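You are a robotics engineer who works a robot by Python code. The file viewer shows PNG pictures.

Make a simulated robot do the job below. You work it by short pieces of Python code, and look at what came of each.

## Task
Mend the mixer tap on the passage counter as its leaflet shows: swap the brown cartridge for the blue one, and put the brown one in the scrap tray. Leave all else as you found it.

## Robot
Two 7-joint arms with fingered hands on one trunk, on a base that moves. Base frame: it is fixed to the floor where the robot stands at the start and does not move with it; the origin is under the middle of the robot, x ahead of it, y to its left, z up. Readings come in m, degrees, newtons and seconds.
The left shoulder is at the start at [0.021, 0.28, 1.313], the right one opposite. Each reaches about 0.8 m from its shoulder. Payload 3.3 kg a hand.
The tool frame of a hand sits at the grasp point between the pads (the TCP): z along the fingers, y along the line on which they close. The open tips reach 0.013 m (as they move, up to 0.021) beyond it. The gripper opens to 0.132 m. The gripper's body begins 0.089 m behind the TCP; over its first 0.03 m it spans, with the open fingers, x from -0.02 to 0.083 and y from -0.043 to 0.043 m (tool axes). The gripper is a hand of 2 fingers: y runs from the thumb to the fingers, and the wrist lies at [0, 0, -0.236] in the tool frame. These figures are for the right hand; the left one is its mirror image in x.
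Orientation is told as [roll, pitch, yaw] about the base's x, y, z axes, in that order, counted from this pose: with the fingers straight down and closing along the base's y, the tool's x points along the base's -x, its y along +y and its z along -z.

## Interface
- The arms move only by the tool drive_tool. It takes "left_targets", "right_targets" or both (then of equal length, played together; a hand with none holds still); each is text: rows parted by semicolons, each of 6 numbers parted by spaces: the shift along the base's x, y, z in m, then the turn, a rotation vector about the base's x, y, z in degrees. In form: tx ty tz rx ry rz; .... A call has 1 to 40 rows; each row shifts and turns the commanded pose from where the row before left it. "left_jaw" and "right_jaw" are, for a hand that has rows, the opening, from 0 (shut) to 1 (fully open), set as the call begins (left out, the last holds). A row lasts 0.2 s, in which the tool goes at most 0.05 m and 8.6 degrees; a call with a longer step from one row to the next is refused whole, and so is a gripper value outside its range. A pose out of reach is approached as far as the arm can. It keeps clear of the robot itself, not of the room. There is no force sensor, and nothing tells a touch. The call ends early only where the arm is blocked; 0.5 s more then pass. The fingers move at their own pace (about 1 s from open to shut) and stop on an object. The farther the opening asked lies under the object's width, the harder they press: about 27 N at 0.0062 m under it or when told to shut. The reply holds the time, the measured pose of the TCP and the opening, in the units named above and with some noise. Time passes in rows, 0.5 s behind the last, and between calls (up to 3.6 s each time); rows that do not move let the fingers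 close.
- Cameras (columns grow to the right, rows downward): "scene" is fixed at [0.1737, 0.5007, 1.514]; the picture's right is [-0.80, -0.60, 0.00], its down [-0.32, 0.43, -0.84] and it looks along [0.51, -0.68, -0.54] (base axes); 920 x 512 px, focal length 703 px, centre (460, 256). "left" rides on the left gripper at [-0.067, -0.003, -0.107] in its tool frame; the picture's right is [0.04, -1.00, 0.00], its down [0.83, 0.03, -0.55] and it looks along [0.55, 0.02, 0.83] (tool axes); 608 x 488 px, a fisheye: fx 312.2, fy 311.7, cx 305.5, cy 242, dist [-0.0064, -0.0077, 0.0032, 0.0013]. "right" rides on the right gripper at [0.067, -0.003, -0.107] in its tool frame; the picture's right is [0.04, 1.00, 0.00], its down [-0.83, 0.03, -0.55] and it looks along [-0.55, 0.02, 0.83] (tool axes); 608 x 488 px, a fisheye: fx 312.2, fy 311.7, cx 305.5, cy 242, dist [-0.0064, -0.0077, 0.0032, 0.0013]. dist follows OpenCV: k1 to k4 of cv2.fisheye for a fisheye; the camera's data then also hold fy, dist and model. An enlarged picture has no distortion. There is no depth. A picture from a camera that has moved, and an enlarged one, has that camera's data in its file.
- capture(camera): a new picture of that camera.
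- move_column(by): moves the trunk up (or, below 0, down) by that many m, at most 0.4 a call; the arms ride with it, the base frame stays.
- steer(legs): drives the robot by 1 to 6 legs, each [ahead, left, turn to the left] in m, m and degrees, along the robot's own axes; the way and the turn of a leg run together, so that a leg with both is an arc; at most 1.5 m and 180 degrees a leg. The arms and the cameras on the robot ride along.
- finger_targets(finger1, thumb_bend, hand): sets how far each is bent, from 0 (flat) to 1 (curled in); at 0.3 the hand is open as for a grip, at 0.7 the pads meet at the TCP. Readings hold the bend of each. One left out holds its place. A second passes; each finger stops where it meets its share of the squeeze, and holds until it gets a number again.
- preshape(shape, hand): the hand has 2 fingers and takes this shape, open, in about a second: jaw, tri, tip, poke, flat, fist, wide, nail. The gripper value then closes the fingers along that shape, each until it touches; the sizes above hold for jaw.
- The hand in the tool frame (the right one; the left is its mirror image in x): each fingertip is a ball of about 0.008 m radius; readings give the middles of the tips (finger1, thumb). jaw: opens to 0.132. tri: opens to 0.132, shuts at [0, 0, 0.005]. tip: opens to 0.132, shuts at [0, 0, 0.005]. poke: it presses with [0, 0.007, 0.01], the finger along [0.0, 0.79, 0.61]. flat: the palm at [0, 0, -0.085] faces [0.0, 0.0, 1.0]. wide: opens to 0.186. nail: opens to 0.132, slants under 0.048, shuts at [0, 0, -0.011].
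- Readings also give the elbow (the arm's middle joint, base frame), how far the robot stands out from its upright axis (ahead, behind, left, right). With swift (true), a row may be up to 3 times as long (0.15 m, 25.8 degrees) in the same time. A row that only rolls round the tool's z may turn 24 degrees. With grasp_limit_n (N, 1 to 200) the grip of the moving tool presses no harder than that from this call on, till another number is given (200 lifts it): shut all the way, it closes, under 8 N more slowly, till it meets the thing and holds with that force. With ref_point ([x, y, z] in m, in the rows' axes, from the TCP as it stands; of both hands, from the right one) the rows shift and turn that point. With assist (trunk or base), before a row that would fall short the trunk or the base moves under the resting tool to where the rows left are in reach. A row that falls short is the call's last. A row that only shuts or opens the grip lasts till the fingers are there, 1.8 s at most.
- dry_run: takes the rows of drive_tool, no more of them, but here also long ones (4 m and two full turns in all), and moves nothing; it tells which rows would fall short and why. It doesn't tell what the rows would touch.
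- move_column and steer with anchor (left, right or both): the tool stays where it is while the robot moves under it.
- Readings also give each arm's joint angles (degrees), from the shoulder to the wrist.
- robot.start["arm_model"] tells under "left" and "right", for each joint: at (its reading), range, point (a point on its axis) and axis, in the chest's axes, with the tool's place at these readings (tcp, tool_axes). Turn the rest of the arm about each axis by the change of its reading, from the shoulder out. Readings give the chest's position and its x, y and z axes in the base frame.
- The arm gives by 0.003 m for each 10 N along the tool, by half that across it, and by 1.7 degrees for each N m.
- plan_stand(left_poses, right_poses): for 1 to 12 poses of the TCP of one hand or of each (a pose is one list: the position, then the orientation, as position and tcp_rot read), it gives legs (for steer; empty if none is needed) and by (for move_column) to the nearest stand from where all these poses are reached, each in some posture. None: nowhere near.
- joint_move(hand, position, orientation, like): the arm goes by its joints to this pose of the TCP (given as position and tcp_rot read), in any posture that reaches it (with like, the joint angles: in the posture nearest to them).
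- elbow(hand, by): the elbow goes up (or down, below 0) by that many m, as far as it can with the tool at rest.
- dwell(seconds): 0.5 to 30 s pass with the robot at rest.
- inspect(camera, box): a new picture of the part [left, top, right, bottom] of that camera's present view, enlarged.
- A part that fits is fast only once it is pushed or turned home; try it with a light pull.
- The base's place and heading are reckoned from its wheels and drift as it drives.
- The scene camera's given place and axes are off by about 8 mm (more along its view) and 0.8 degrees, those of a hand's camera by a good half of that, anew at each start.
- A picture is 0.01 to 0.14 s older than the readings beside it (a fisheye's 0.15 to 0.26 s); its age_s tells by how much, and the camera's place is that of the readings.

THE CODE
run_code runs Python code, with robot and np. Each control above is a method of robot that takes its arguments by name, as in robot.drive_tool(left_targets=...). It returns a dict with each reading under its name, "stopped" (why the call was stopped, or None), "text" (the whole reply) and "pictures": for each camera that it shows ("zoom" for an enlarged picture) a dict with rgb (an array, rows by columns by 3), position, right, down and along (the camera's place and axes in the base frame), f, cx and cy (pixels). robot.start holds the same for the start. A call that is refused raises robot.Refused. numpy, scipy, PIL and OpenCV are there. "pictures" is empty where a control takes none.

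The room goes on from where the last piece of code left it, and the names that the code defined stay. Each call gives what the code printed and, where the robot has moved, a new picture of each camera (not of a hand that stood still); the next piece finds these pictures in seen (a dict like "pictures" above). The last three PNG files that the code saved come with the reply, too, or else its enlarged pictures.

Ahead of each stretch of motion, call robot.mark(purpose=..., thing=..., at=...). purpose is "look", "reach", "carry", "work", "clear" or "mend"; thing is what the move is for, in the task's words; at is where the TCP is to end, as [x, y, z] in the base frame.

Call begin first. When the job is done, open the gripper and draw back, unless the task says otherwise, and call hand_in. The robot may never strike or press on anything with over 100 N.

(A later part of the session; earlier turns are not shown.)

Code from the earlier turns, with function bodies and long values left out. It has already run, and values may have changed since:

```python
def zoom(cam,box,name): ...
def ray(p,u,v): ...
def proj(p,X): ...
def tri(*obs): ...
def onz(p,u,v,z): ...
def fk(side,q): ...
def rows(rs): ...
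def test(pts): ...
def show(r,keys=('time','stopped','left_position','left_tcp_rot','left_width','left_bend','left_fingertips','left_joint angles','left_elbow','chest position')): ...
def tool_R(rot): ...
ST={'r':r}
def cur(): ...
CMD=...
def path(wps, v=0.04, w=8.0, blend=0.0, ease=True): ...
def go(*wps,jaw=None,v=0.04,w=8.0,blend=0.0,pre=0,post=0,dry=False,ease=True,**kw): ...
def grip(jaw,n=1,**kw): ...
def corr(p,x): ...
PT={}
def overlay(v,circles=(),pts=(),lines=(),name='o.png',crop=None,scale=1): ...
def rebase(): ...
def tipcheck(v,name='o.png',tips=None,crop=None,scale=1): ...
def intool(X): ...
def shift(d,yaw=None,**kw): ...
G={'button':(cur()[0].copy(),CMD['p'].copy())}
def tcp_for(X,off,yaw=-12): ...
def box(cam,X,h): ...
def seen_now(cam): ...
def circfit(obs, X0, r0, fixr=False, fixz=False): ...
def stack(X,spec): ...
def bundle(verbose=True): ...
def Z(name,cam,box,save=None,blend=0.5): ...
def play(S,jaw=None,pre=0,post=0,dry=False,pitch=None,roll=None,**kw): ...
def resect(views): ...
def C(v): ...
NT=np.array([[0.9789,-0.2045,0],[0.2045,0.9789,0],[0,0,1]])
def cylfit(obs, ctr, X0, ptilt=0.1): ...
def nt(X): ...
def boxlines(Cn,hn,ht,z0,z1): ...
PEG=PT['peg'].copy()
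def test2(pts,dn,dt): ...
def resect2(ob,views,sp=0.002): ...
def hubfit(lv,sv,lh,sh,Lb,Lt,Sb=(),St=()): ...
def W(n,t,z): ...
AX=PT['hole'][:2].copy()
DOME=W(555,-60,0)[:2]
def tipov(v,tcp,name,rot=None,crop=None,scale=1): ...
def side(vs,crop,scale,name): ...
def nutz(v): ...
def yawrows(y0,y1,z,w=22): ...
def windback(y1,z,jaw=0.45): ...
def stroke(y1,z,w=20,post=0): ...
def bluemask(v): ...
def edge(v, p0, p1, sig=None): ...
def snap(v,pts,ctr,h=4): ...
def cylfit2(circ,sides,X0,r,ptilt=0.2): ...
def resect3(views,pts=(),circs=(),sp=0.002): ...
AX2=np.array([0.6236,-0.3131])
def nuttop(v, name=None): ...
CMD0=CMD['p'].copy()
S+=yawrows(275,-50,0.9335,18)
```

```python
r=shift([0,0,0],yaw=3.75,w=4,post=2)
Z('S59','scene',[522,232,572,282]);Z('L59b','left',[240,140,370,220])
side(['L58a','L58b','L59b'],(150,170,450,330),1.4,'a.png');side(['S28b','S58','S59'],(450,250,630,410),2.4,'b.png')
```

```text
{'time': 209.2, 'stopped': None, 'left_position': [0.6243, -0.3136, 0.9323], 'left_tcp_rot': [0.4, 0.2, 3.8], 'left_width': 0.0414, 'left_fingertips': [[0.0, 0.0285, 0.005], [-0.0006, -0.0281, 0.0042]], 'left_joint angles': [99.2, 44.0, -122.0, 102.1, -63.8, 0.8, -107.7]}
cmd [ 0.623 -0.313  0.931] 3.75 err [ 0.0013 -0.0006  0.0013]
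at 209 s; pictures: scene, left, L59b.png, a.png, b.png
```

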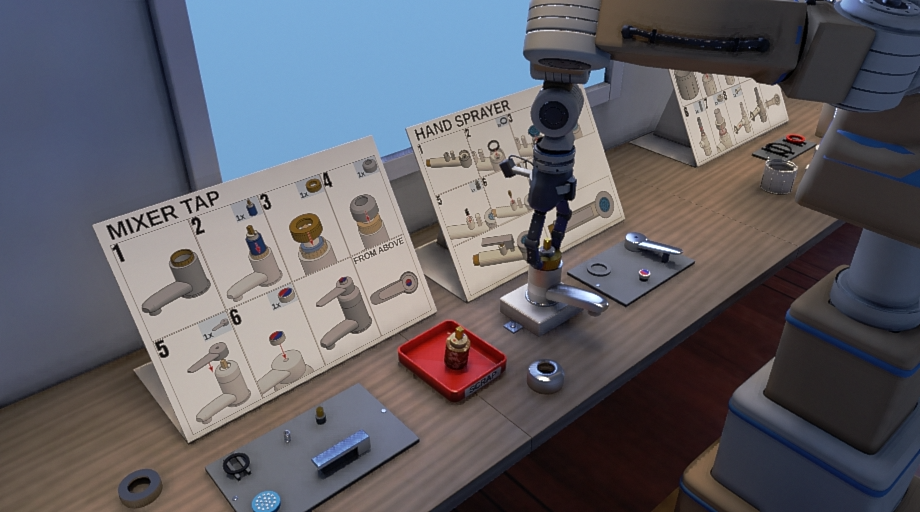

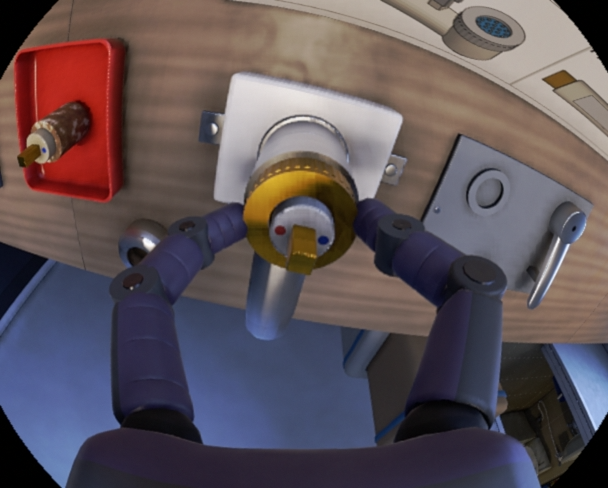

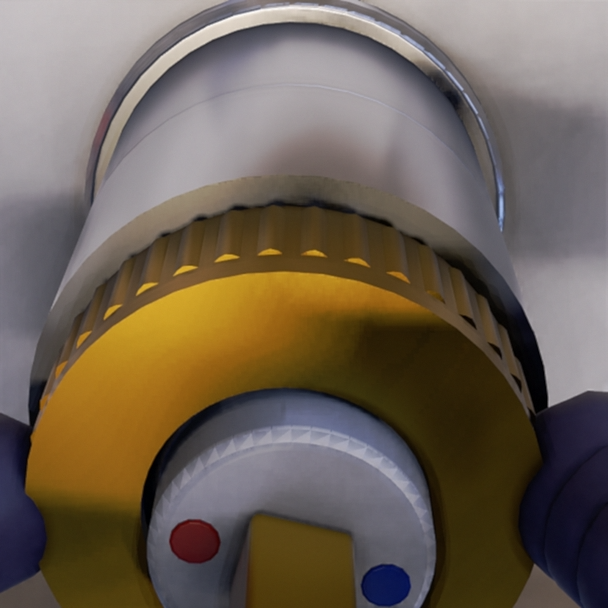

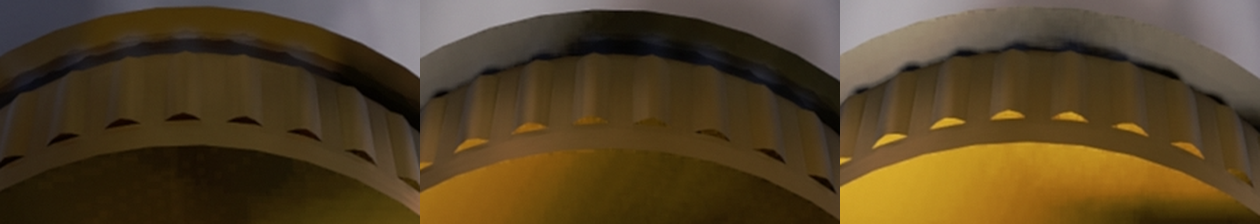

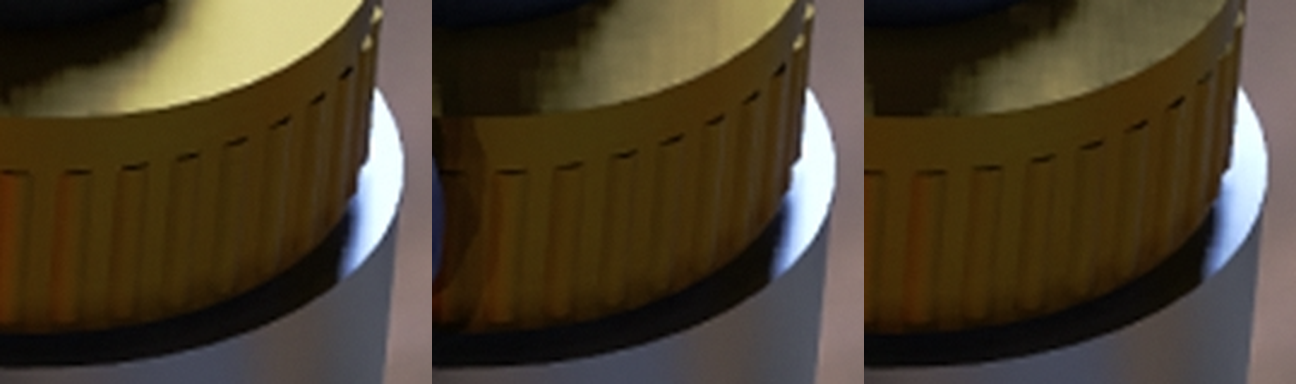

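```python
r=shift([0,0,0],yaw=-18.75,w=4,post=2)
Z('S60','scene',[522,232,572,282]);Z('L60b','left',[240,140,370,220]);print(nuttop('S60'))
side(['L58b','L59b','L60b'],(150,170,450,330),1.4,'a.png');side(['S58','S59','S60'],(450,250,630,410),2.4,'b.png')
```

```text
{'time': 211.3, 'stopped': None, 'left_position': [0.6243, -0.3135, 0.9322], 'left_tcp_rot': [0.3, 0.2, -18.2], 'left_width': 0.0414, 'left_fingertips': [[0.0, 0.0285, 0.005], [-0.0006, -0.0281, 0.0042]], 'left_joint angles': [100.4, 43.6, -124.1, 102.5, -62.3, 1.2, -129.2]}
cmd [ 0.623 -0.313  0.931] -18.75 err [ 0.0013 -0.0005  0.0012]
(np.float64(-0.3), 78)
at 211 s; pictures: scene, left, L60b.png, a.png, b.png
```

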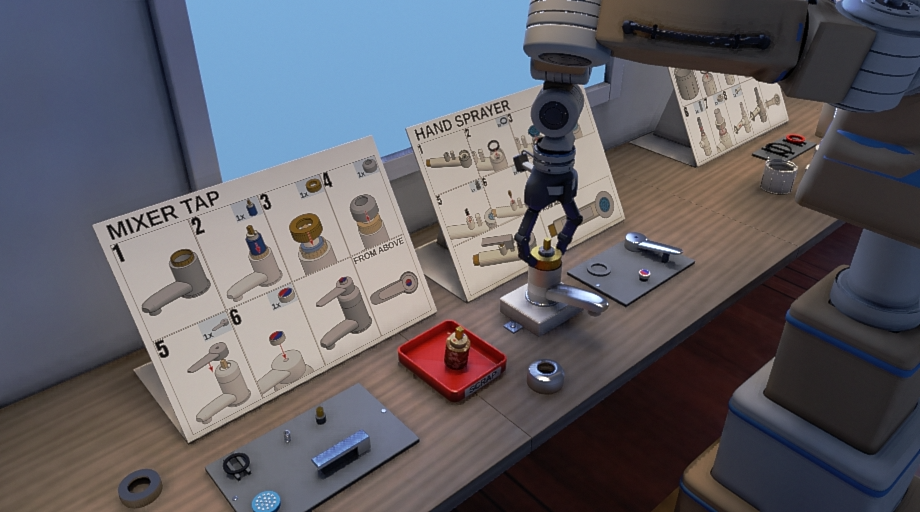

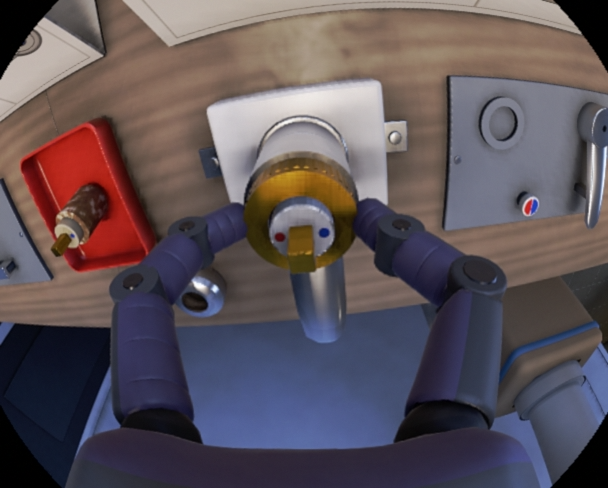

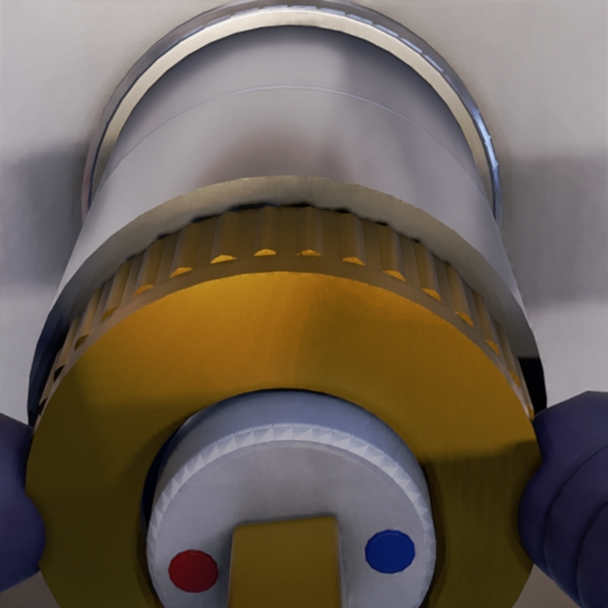

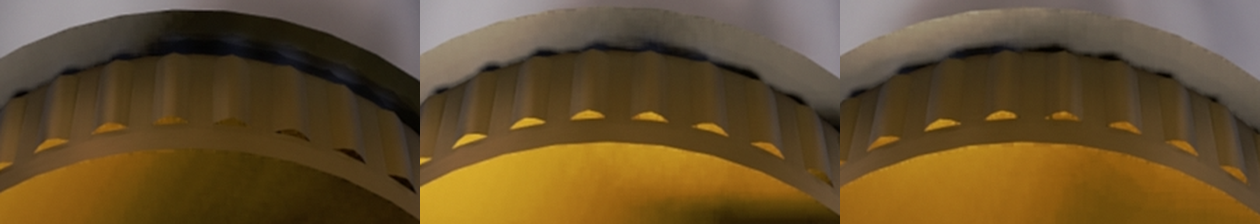

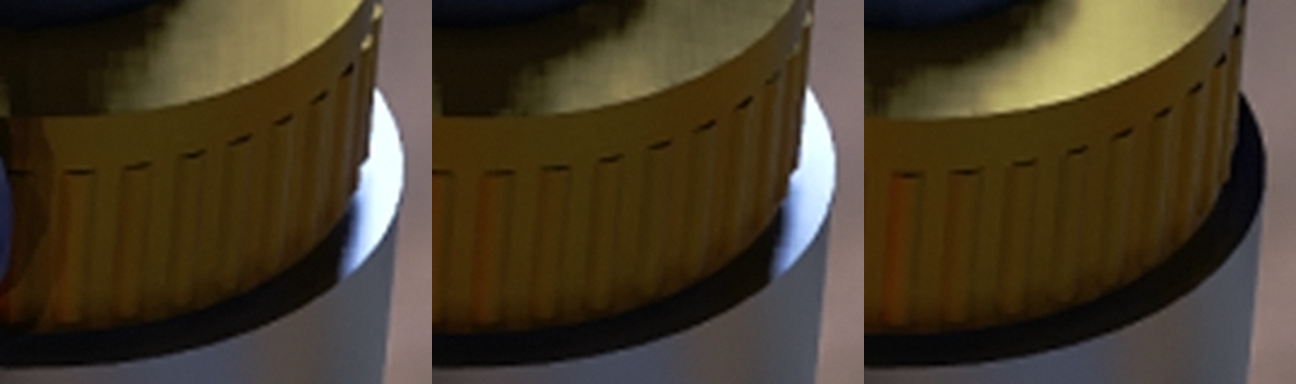

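```python
r=shift([0,0,0],yaw=-32.25,w=3,post=2)
Z('S61','scene',[522,232,572,282]);Z('L61b','left',[240,140,370,220]);print(nuttop('S61'))
side(['L59b','L60b','L61b'],(150,170,450,330),1.4,'a.png');side(['S59','S60','S61'],(450,250,630,410),2.4,'b.png')
```

```text
{'time': 213.2, 'stopped': None, 'left_position': [0.6243, -0.3133, 0.9323], 'left_tcp_rot': [0.3, 0.3, -31.6], 'left_width': 0.0413, 'left_fingertips': [[0.0, 0.0285, 0.005], [-0.0006, -0.0281, 0.0042]], 'left_joint angles': [101.2, 43.3, -125.4, 102.7, -61.4, 1.5, -142.2]}
cmd [ 0.623 -0.313  0.931] -32.25 err [ 0.0013 -0.0003  0.0013]
(np.float64(-0.4), 77)
at 213 s; pictures: scene, left, L61b.png, a.png, b.png
```

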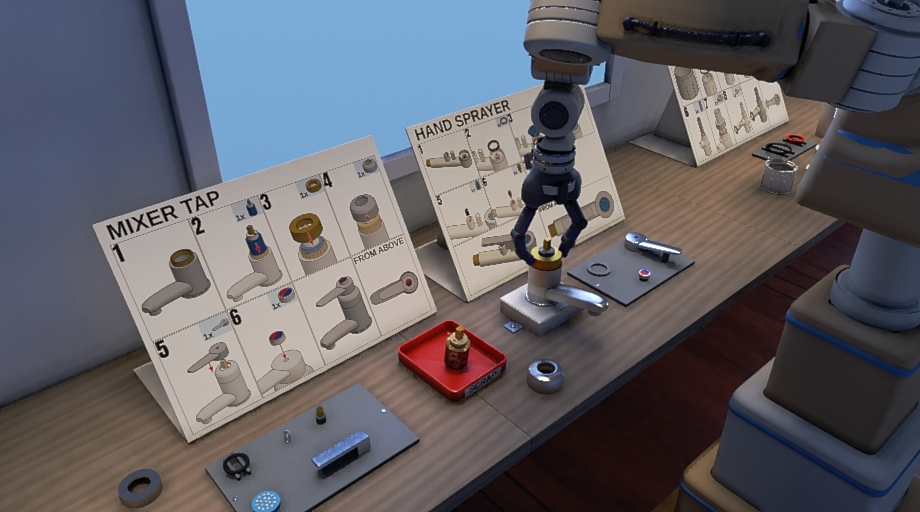

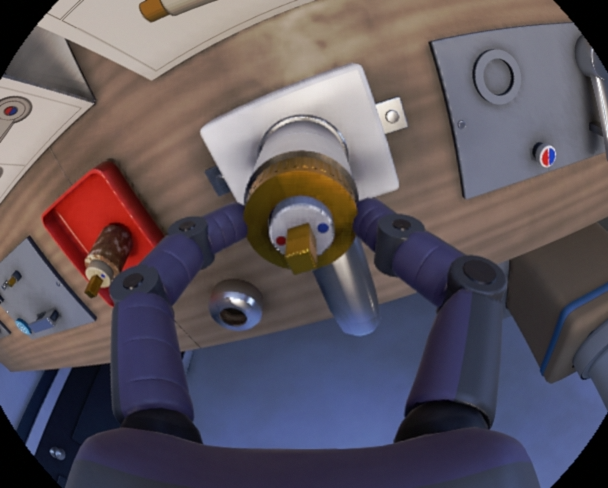

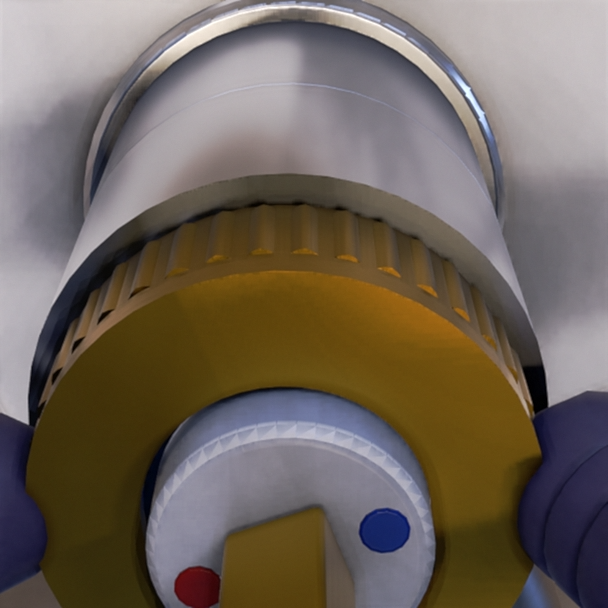

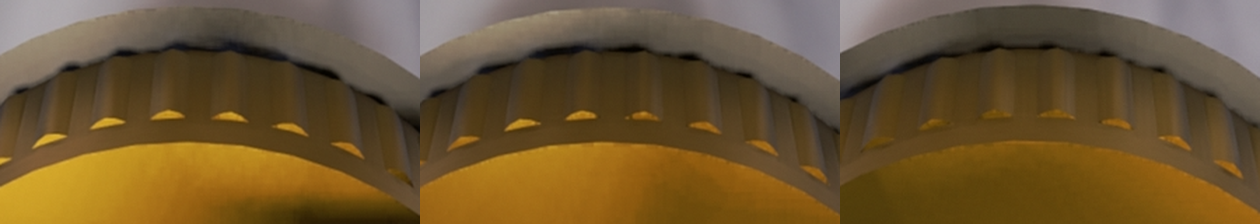

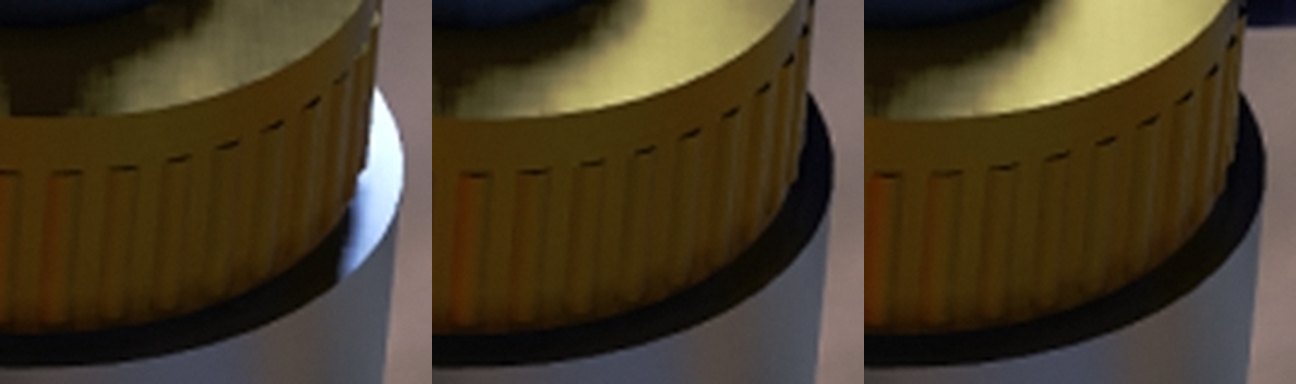

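```python
robot.mark(purpose='clear',thing='nut of the mixer tap',at=[*AX,0.99])
r=grip(0.52)
tgt=G['domerest']+W(0.3,1.1,0.5);print(tgt)
robot.mark(purpose='reach',thing='dome cover of the mixer tap',at=list(tgt))
p=CMD['p']
r=go((p[0],p[1],0.992,-28),(0.57,-0.225,0.99,-15),(tgt[0],tgt[1],0.92,-12),(tgt[0],tgt[1],0.86,-12),(*tgt,-12),blend=0.025,v=0.035,post=2)
Z('L62','left',[200,120,410,330]);Z('S62','scene',box('scene',[*DOME,0.84],36))
```

```text
{'time': 214.9, 'stopped': None, 'left_position': [0.624, -0.3135, 0.9322], 'left_tcp_rot': [0.3, 0.2, -32.0], 'left_width': 0.0684, 'left_fingertips': [[-0.0004, 0.0425, 0.0042], [-0.0006, -0.0429, 0.0045]], 'left_joint angles': [101.2, 43.3, -125.4, 102.7, -61.3, 1.5, -142.6]}
cmd [ 0.623 -0.313  0.931] -32.25 err [ 0.001  -0.0005  0.0012]
[ 0.5303 -0.1723  0.8357]
{'time': 218.2, 'stopped': None, 'left_position': [0.5293, -0.1713, 0.8349], 'left_tcp_rot': [0.2, 0.1, -11.8], 'left_width': 0.0684, 'left_fingertips': [[-0.0004, 0.0425, 0.0042], [-0.0006, -0.0429, 0.0045]], 'left_joint angles': [82.5, 71.2, -125.4, 106.9, -49.1, -14.2, -148.3]}
cmd [ 0.5303 -0.1723  0.8357] -12.0 err [-0.001   0.001  -0.0008]
at 218 s; pictures: scene, left, L62.png, S62.png
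```

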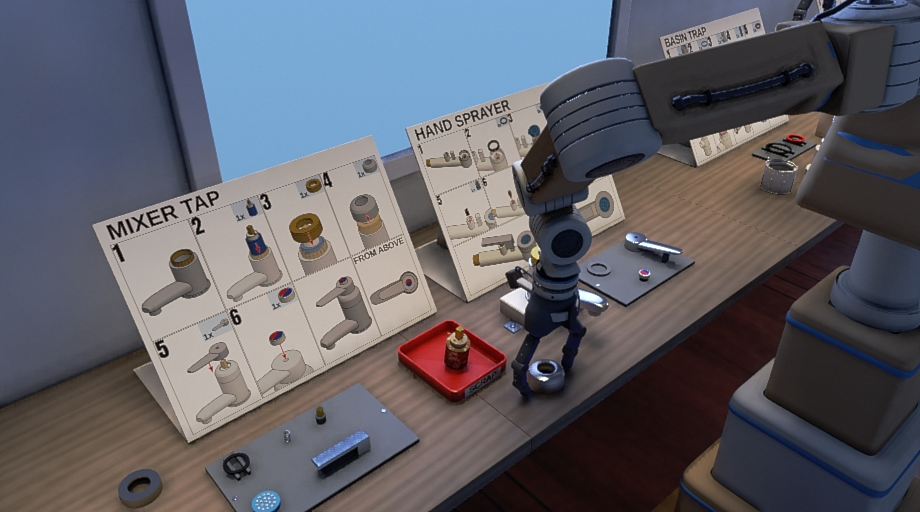

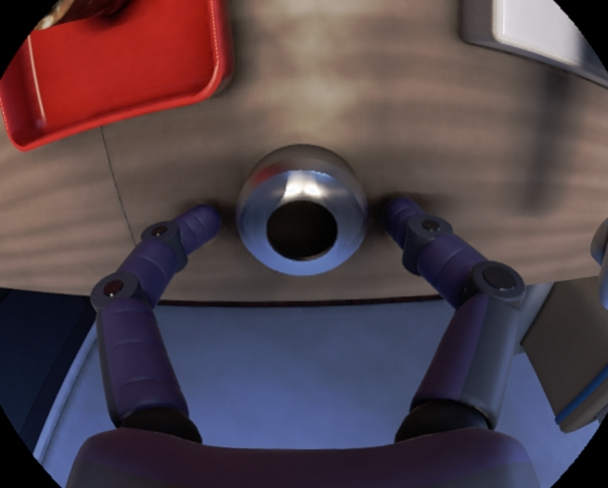

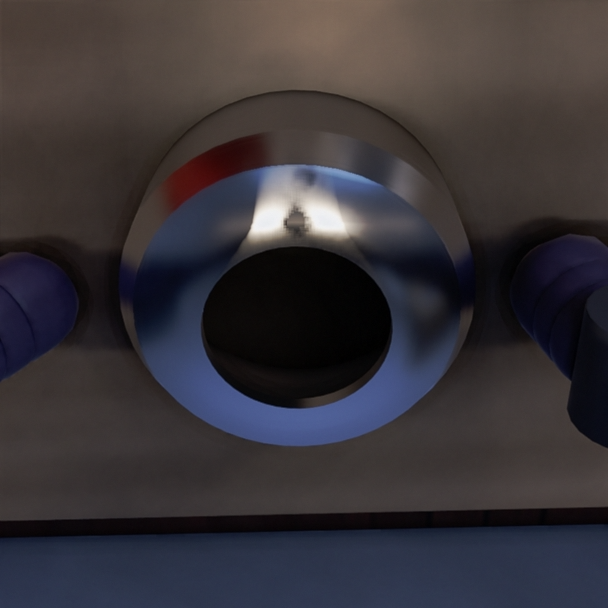

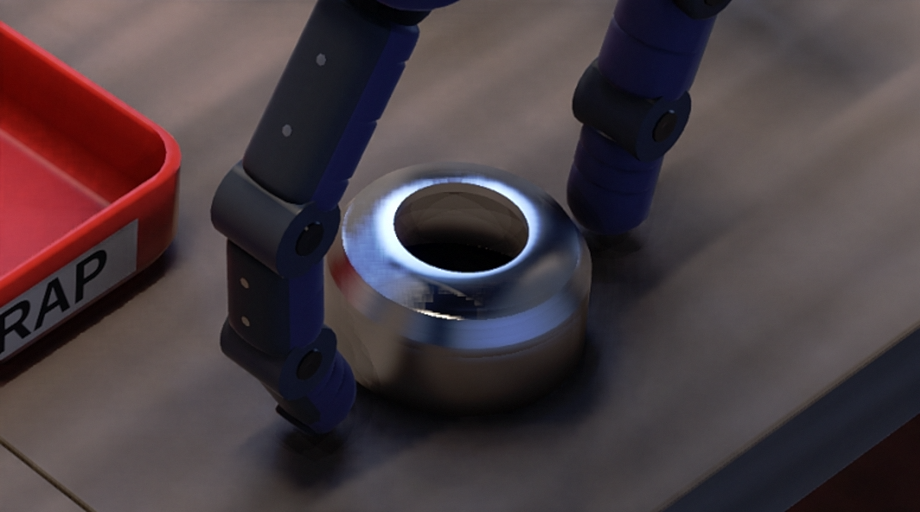

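```python
r=grip(0,grasp_limit_n=27)
robot.mark(purpose='carry',thing='dome cover of the mixer tap',at=[*AX,0.931])
p=CMD['p']
r=go((p[0],p[1],0.93,-12),(0.57,-0.225,0.992,-12),(*AX,0.997,-12),(*AX,0.97,-12),(*AX,0.951,-12),blend=0.02,v=0.03,post=2)
Z('L63','left',[200,100,410,310]);Z('S63','scene',[522,218,572,274])
```

```text
{'time': 220.2, 'stopped': None, 'left_position': [0.5293, -0.1712, 0.8348], 'left_tcp_rot': [0.2, 0.1, -11.8], 'left_width': 0.0468, 'left_fingertips': [[-0.0009, 0.0302, 0.0041], [0.0003, -0.0311, 0.0036]], 'left_joint angles': [82.5, 71.2, -125.4, 106.9, -49.1, -14.2, -148.3]}
cmd [ 0.5303 -0.1723  0.8357] -12.0 err [-0.001   0.0011 -0.0009]
{'time': 223.3, 'stopped': None, 'left_position': [0.6231, -0.3124, 0.952], 'left_tcp_rot': [0.4, 0.1, -11.6], 'left_width': 0.0468, 'left_fingertips': [[-0.0009, 0.0302, 0.0041], [0.0003, -0.0311, 0.0036]], 'left_joint angles': [100.4, 45.6, -118.3, 103.9, -68.1, 1.6, -122.8]}
cmd [ 0.6233 -0.313   0.951 ] -12.0 err [-0.0002  0.0006  0.001 ]
at 223 s; pictures: scene, left, L63.png, S63.png
```

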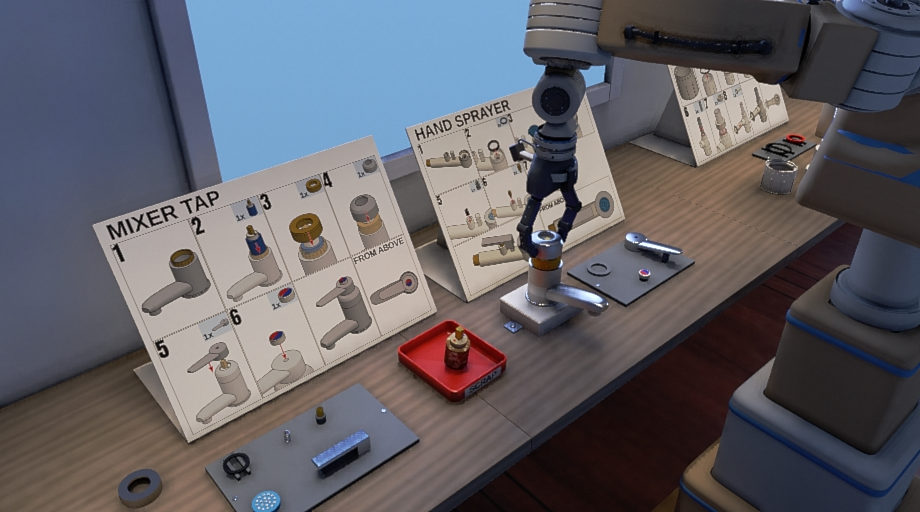

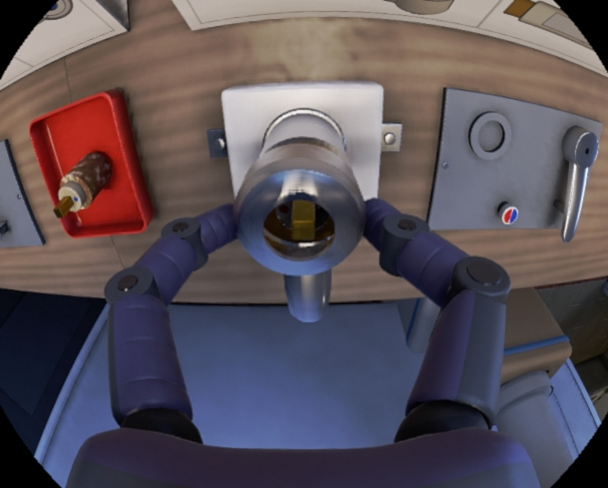

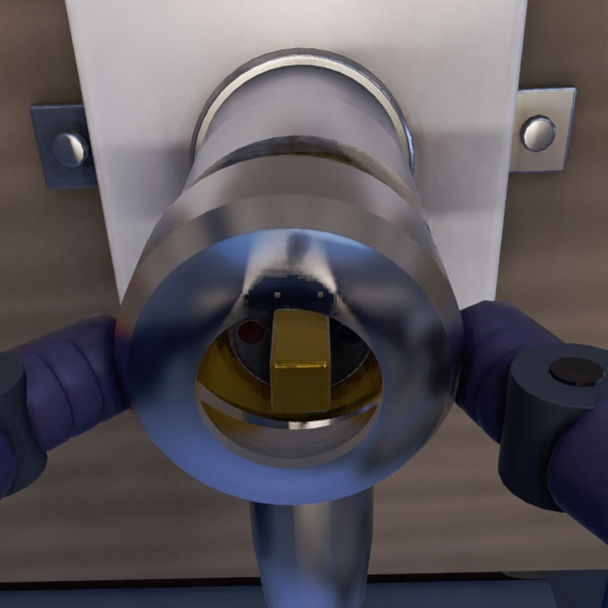

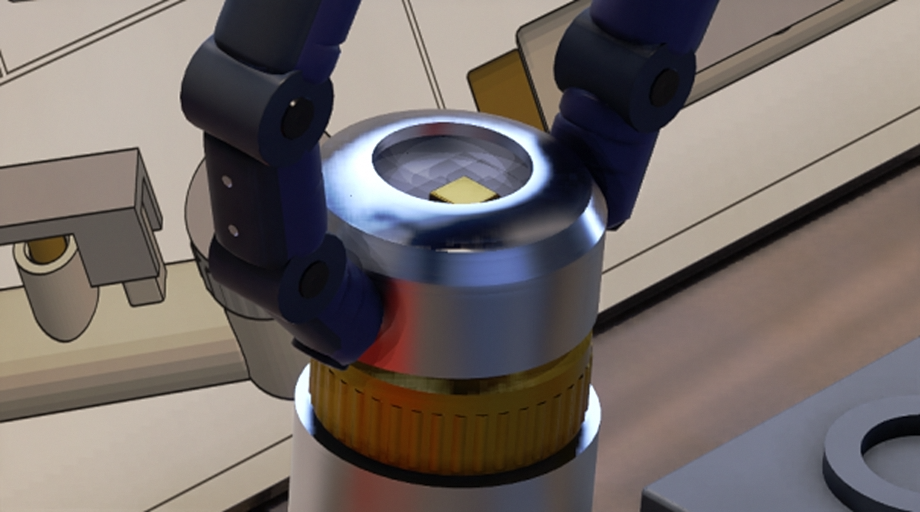

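```python
PT['stemT']=np.array([0.6237,-0.3138,0.9582])
d=resect3(['L63'],[('L63','tabL',69,150),('L63','tabR',538,133),('L63','stemT',301,386.5)],[('L63',np.array([*AX2,0.9165]),0.0257,snap('L63',[(300,135),(250,144),(355,146)],(300,250)))])
hl=snap('L63',[(196,385),(383,380),(288,467),(222,443),(357,440),(215,332),(362,328)],(289.5,385))
hs=snap('S63',[(372,160),(532,166),(452,122),(452,204),(400,131),(505,135),(400,192),(505,195)],(452,163))
Lb=snap('L63',[(295,154),(230,167),(360,168)],(295,300))
Lo=snap('L63',[(288,505),(200,480),(380,476)],(289,370))
Sb=snap('S63',[(450,379),(400,373),(520,371),(570,350)],(450,300))
Ss=[edge('S63',(x-6,y),(x+6,y)) for x,y in [(604,250),(601,285),(599,310)]]
N=circfit([('L63',0,0,hl),('S63',0,0,hs)],[*AX,0.962],0.0134);print(N,1000*nt(N[0][:3]-[*AX2,0.9335]))
O,a=cylfit2([('L63',0,0.026,Lb),('S63',0,0.026,Sb),('L63',0.0245,N[0][3],hl),('S63',0.0245,N[0][3],hs)],[('S63',Ss)],[*AX,0.937],0.026)
print('bottom',1000*NT@(O-[*AX2,0.9333]),'tilt',np.degrees(NT@a)[:2])
```

```text
resect world shift [-0.0005  0.0006 -0.0005] [-0.0508 -0.0858 -0.0053] [-1.2 -0.1  0.3  0.5  0.4 -0.7  0.1 -0.   0.3]
(array([ 0.6262, -0.3128,  0.9634,  0.0134]), array([ 0.16, -0.44,  0.15,  0.23, -0.14,  0.28,  0.75, -0.31,  0.09, -0.06, -0.03, -0.23, -0.06, -0.37, -0.01,  0.  ,  0.04])) [ 2.4633  0.8229 29.9136]
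res [ 0.   0.4 -0.7  2.   2.1  2.5  2.1 -0.6 -1.5  0.2  0.2 -1.2  0.5  4.1 -1.5 -0.9  0.5 -8.3  0.4  0.4 -6.8 -6.1  0.1 -0.   0.2 -0.1  0.1  0.4] dr 0.00022499963601891796
bottom [2.6038 0.5044 5.2069] tilt [-1.4102  1.2504]
at 223 s; pictures: none, as the robot has not moved
```

```python
r=shift(W(-2.4,-0.7,-3.5),v=0.003,post=2)
Z('L64','left',[200,100,410,310]);Z('S64','scene',[522,218,572,274])
cs=stack([*AX2,0],[(0.9598,0.0134),(0.9345,0.026),(0.9165,0.0257),(0.9333,0.0233)])
overlay('S64',cs,name='S64.png')
d=resect3(['L64'],[],[('L64',np.array([*AX2,0.9165]),0.0257,snap('L64',[(295,132),(250,141),(345,140)],(297,250),h=6))])
overlay('L64',cs,pts=[PT['stemT'],PT['tabL'],PT['tabR']],name='L64.png')
```

```text
{'time': 224.2, 'stopped': None, 'left_position': [0.6199, -0.3137, 0.9492], 'left_tcp_rot': [0.3, 0.1, -11.7], 'left_width': 0.0468, 'left_fingertips': [[-0.0009, 0.0302, 0.0041], [0.0003, -0.0311, 0.0036]], 'left_joint angles': [99.9, 45.7, -118.4, 104.2, -67.7, 1.0, -122.6]}
cmd [ 0.6209 -0.3132  0.9475] -12.0 err [-0.001  -0.0005  0.0017]
resect world shift [0.0004 0.0002 0.0001] [ 0.0027 -0.0022 -0.0003] [ 1.  -0.4 -0.4]
at 224 s; pictures: scene, left, S64.png, L64.png
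```

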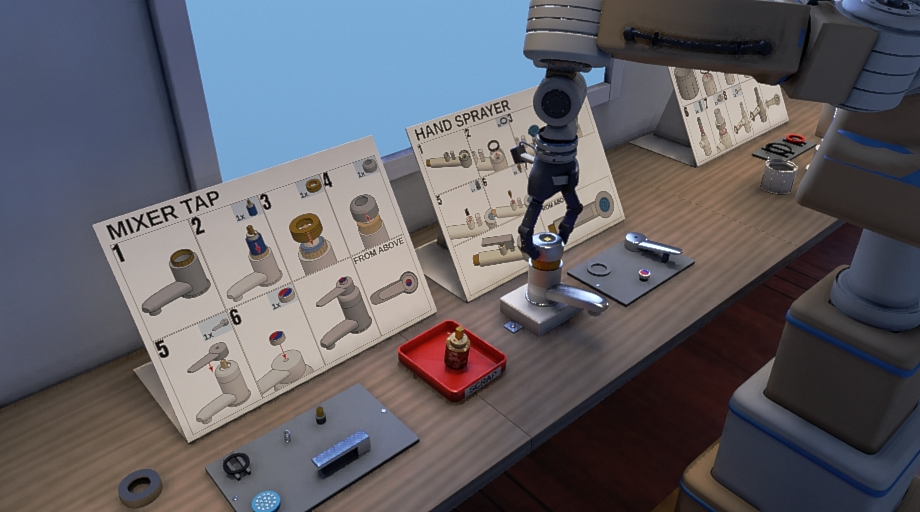

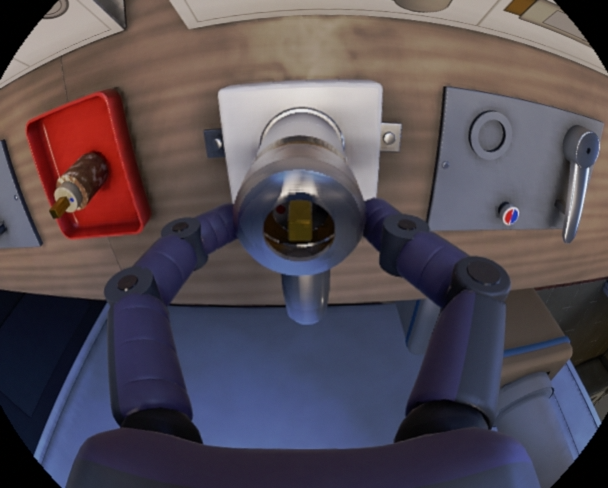

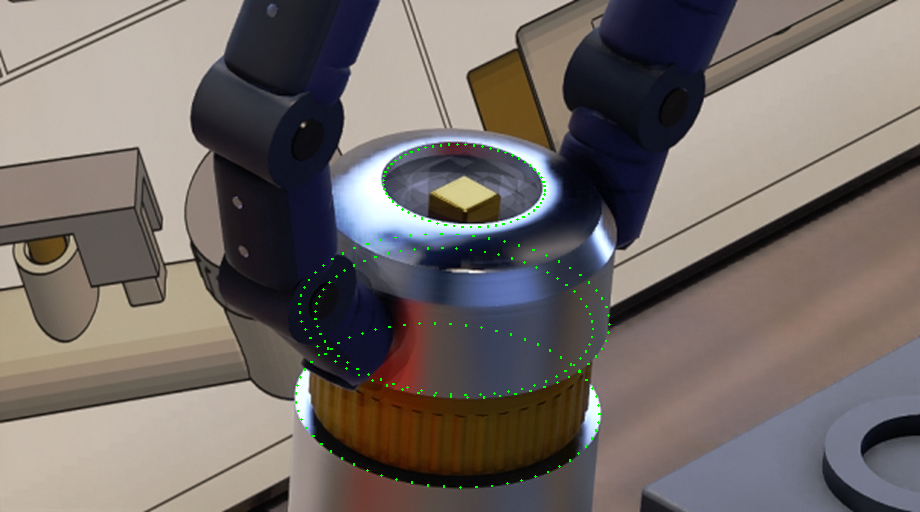

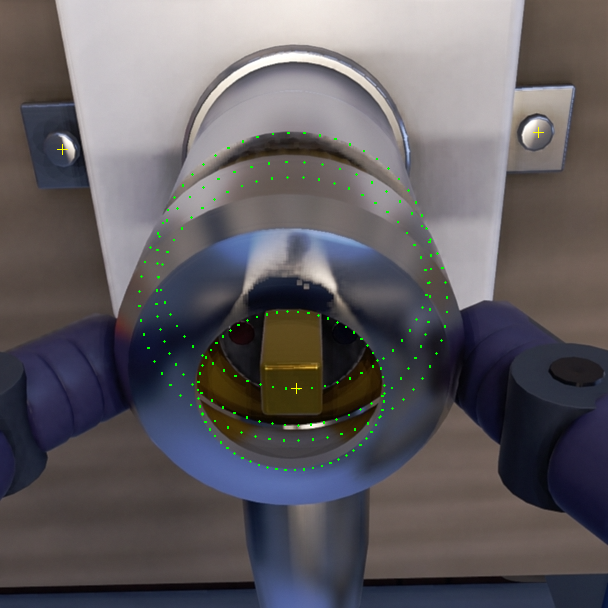

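```python
robot.mark(purpose='work',thing='dome cover of the mixer tap',at=[*AX,0.929])
p=CMD['p']+W(-0.5,0,0);z0=ST['r']['left_position'][2]
r=go((p[0],p[1],p[2]-0.001,-12),(p[0],p[1],p[2]-0.007,-12),v=0.0025,ease=False)
Z('S65','scene',[522,218,572,274])
overlay('S65',stack([*AX2,0],[(0.9528,0.0134),(0.9275,0.026)]),name='S65.png')
print(z0-r['left_position'][2])
```

```text
{'time': 225.2, 'stopped': None, 'left_position': [0.6196, -0.313, 0.9415], 'left_tcp_rot': [0.3, 0.1, -11.7], 'left_width': 0.0468, 'left_fingertips': [[-0.0009, 0.0302, 0.0041], [0.0003, -0.0311, 0.0036]], 'left_joint angles': [98.8, 45.4, -118.6, 103.7, -66.9, 0.3, -122.8]}
cmd [ 0.6204 -0.3131  0.9405] -12.0 err [-0.0008  0.0001  0.001 ]
0.00770000000000004
at 225 s; pictures: scene, left, S65.png
```

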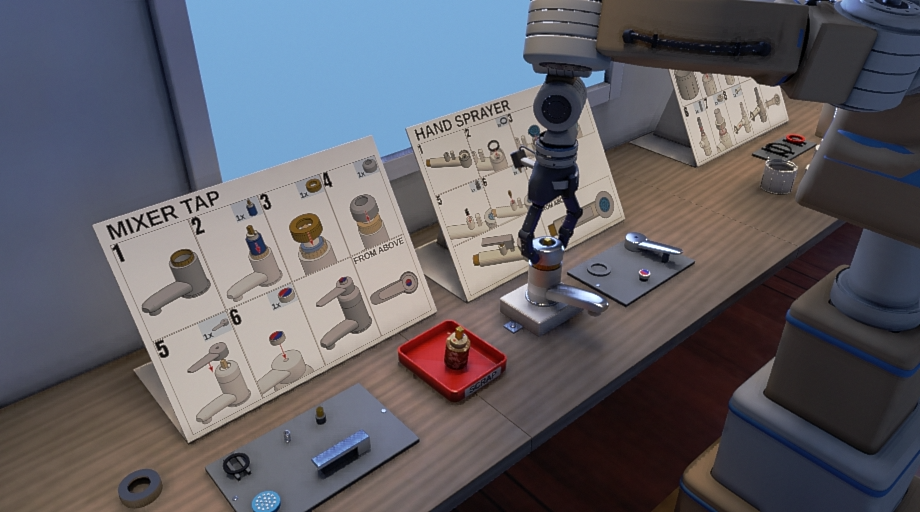

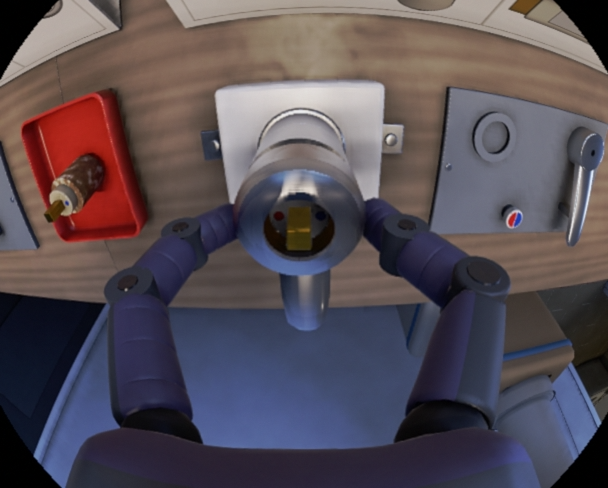

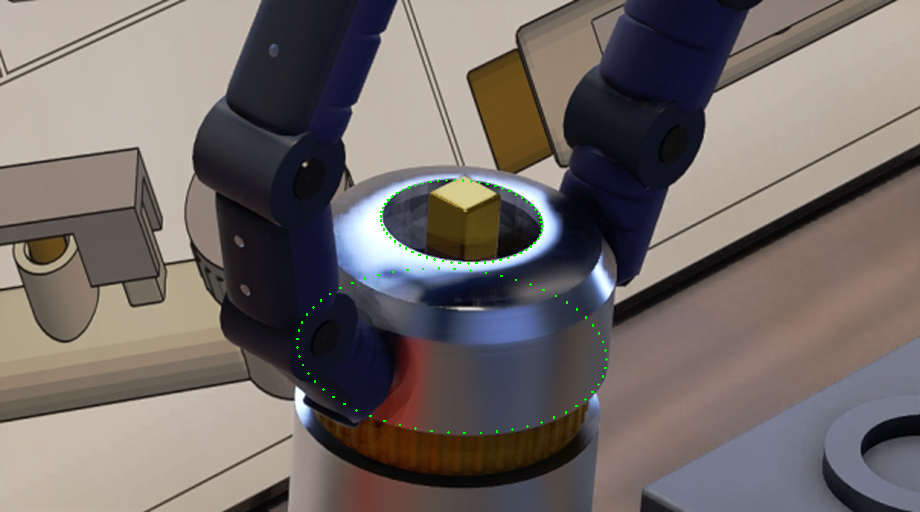

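```python
r=shift([0,0,-0.015],v=0.004,post=1)
Z('S66','scene',[505,232,595,312]);Z('L66','left',[200,120,410,330])
side(['S22','S66'],(310,20,570,280),2.5,'a.png')
```

```text
{'time': 226.6, 'stopped': None, 'left_position': [0.6202, -0.3132, 0.9299], 'left_tcp_rot': [0.3, 0.1, -11.7], 'left_width': 0.0467, 'left_fingertips': [[0.0002, 0.0306, 0.004], [0.0, -0.03, 0.0038]], 'left_joint angles': [96.9, 45.0, -119.0, 102.1, -65.5, -0.6, -123.9]}
cmd [ 0.6204 -0.3131  0.9255] -12.0 err [-0.0002 -0.0001  0.0044]
at 227 s; pictures: scene, left, S66.png, L66.png, a.png
```

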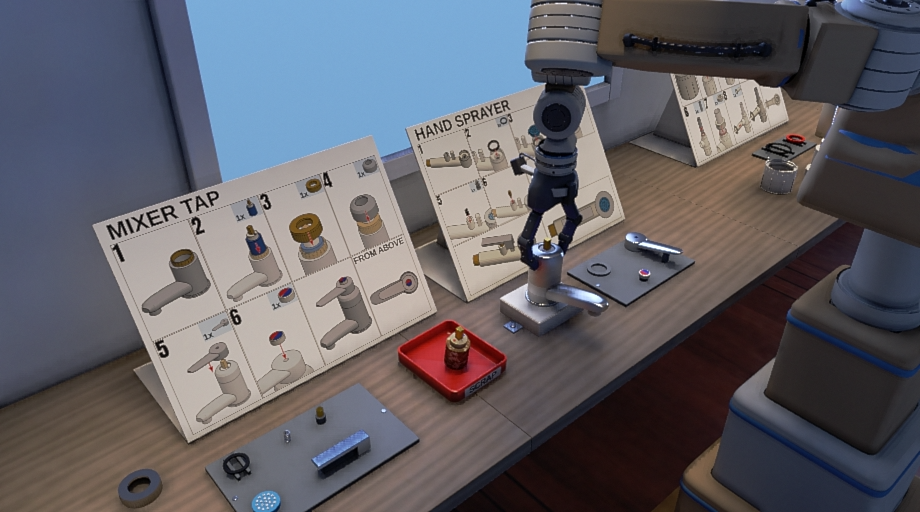

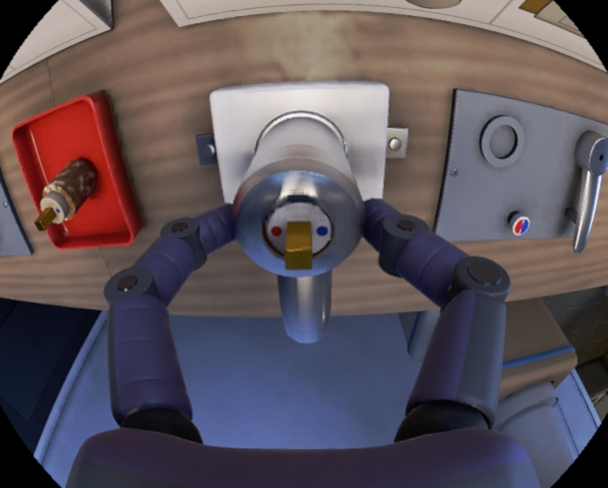

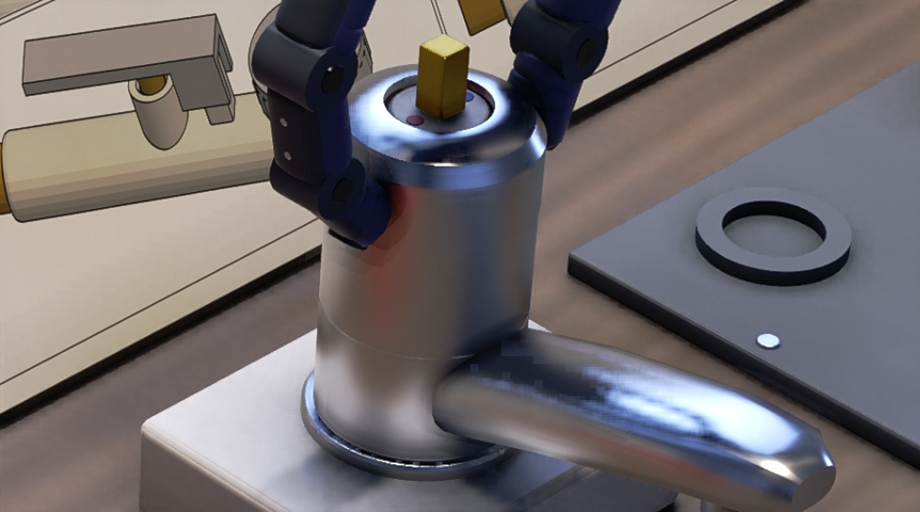

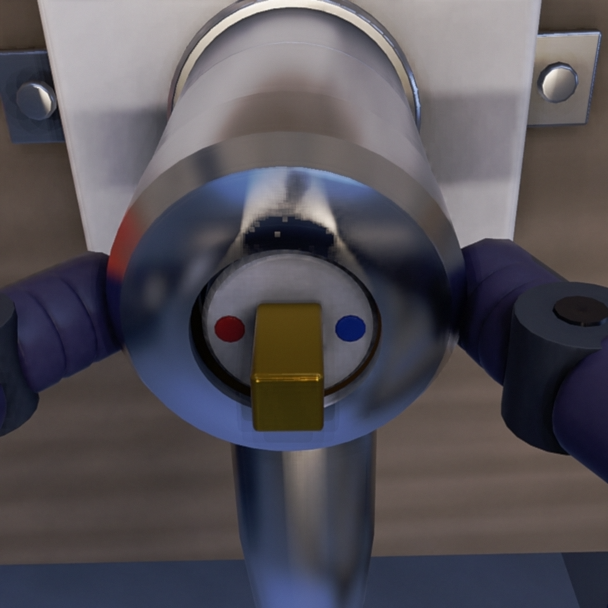

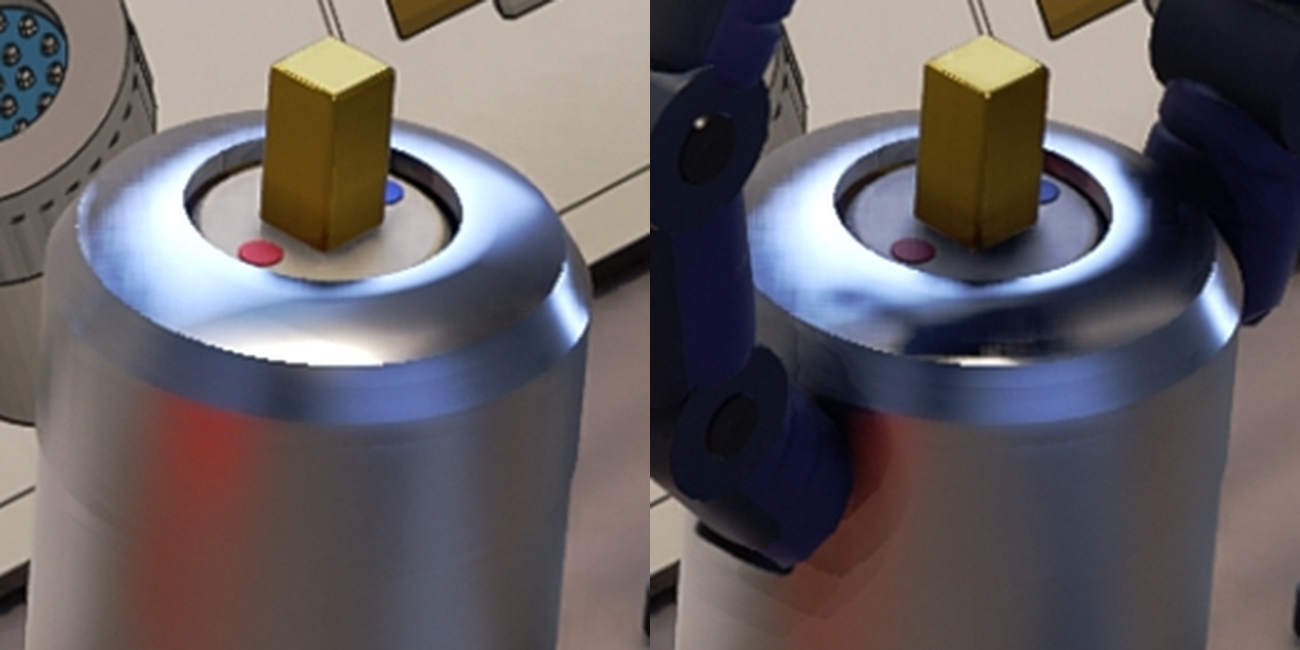

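```python
robot.mark(purpose='clear',thing='dome cover of the mixer tap',at=[*AX,0.99])
r=shift([0,0,0.004],jaw=0.48,post=2)
Z('S67','scene',box('scene',PEG+[-0.03,0,0.012],36))
H=onz(C('S67'),349,222,0.8496);print(H,PEG)
tgt=np.array([0.5840,-0.5756,0.8452])
robot.mark(purpose='reach',thing='lever of the mixer tap',at=list(tgt))
p=CMD['p']
r=go((p[0],p[1],0.992,-12),(0.6,-0.45,0.99,-12),(tgt[0],tgt[1],0.93,-12),(tgt[0],tgt[1],0.87,-12),(*tgt,-12),blend=0.025,v=0.035,post=2)
Z('L68','left',[200,130,410,340]);Z('S68','scene',box('scene',PEG+[-0.03,0,0.012],36))
```

```text
{'time': 227.7, 'stopped': None, 'left_position': [0.6207, -0.3133, 0.93], 'left_tcp_rot': [0.3, 0.1, -11.7], 'left_width': 0.064, 'left_fingertips': [[0.0, 0.0401, 0.006], [0.0007, -0.0399, 0.0056]], 'left_joint angles': [97.0, 45.1, -118.9, 102.5, -65.6, -0.7, -123.6]}
cmd [ 0.6204 -0.3131  0.9295] -12.0 err [ 0.0003 -0.0002  0.0005]
[ 0.5852 -0.5772  0.8496] [ 0.5848 -0.5756  0.8392]
{'time': 231.6, 'stopped': None, 'left_position': [0.5834, -0.5754, 0.8464], 'left_tcp_rot': [0.4, 0.0, -11.7], 'left_width': 0.0632, 'left_fingertips': [[0.0, 0.0401, 0.006], [0.0007, -0.0399, 0.0056]], 'left_joint angles': [83.3, -6.3, -122.4, 66.8, -58.3, 5.1, -103.1]}
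cmd [ 0.584  -0.5756  0.8452] -12.0 err [-0.0006  0.0002  0.0012]
at 232 s; pictures: scene, left, S67.png, L68.png, S68.png
```

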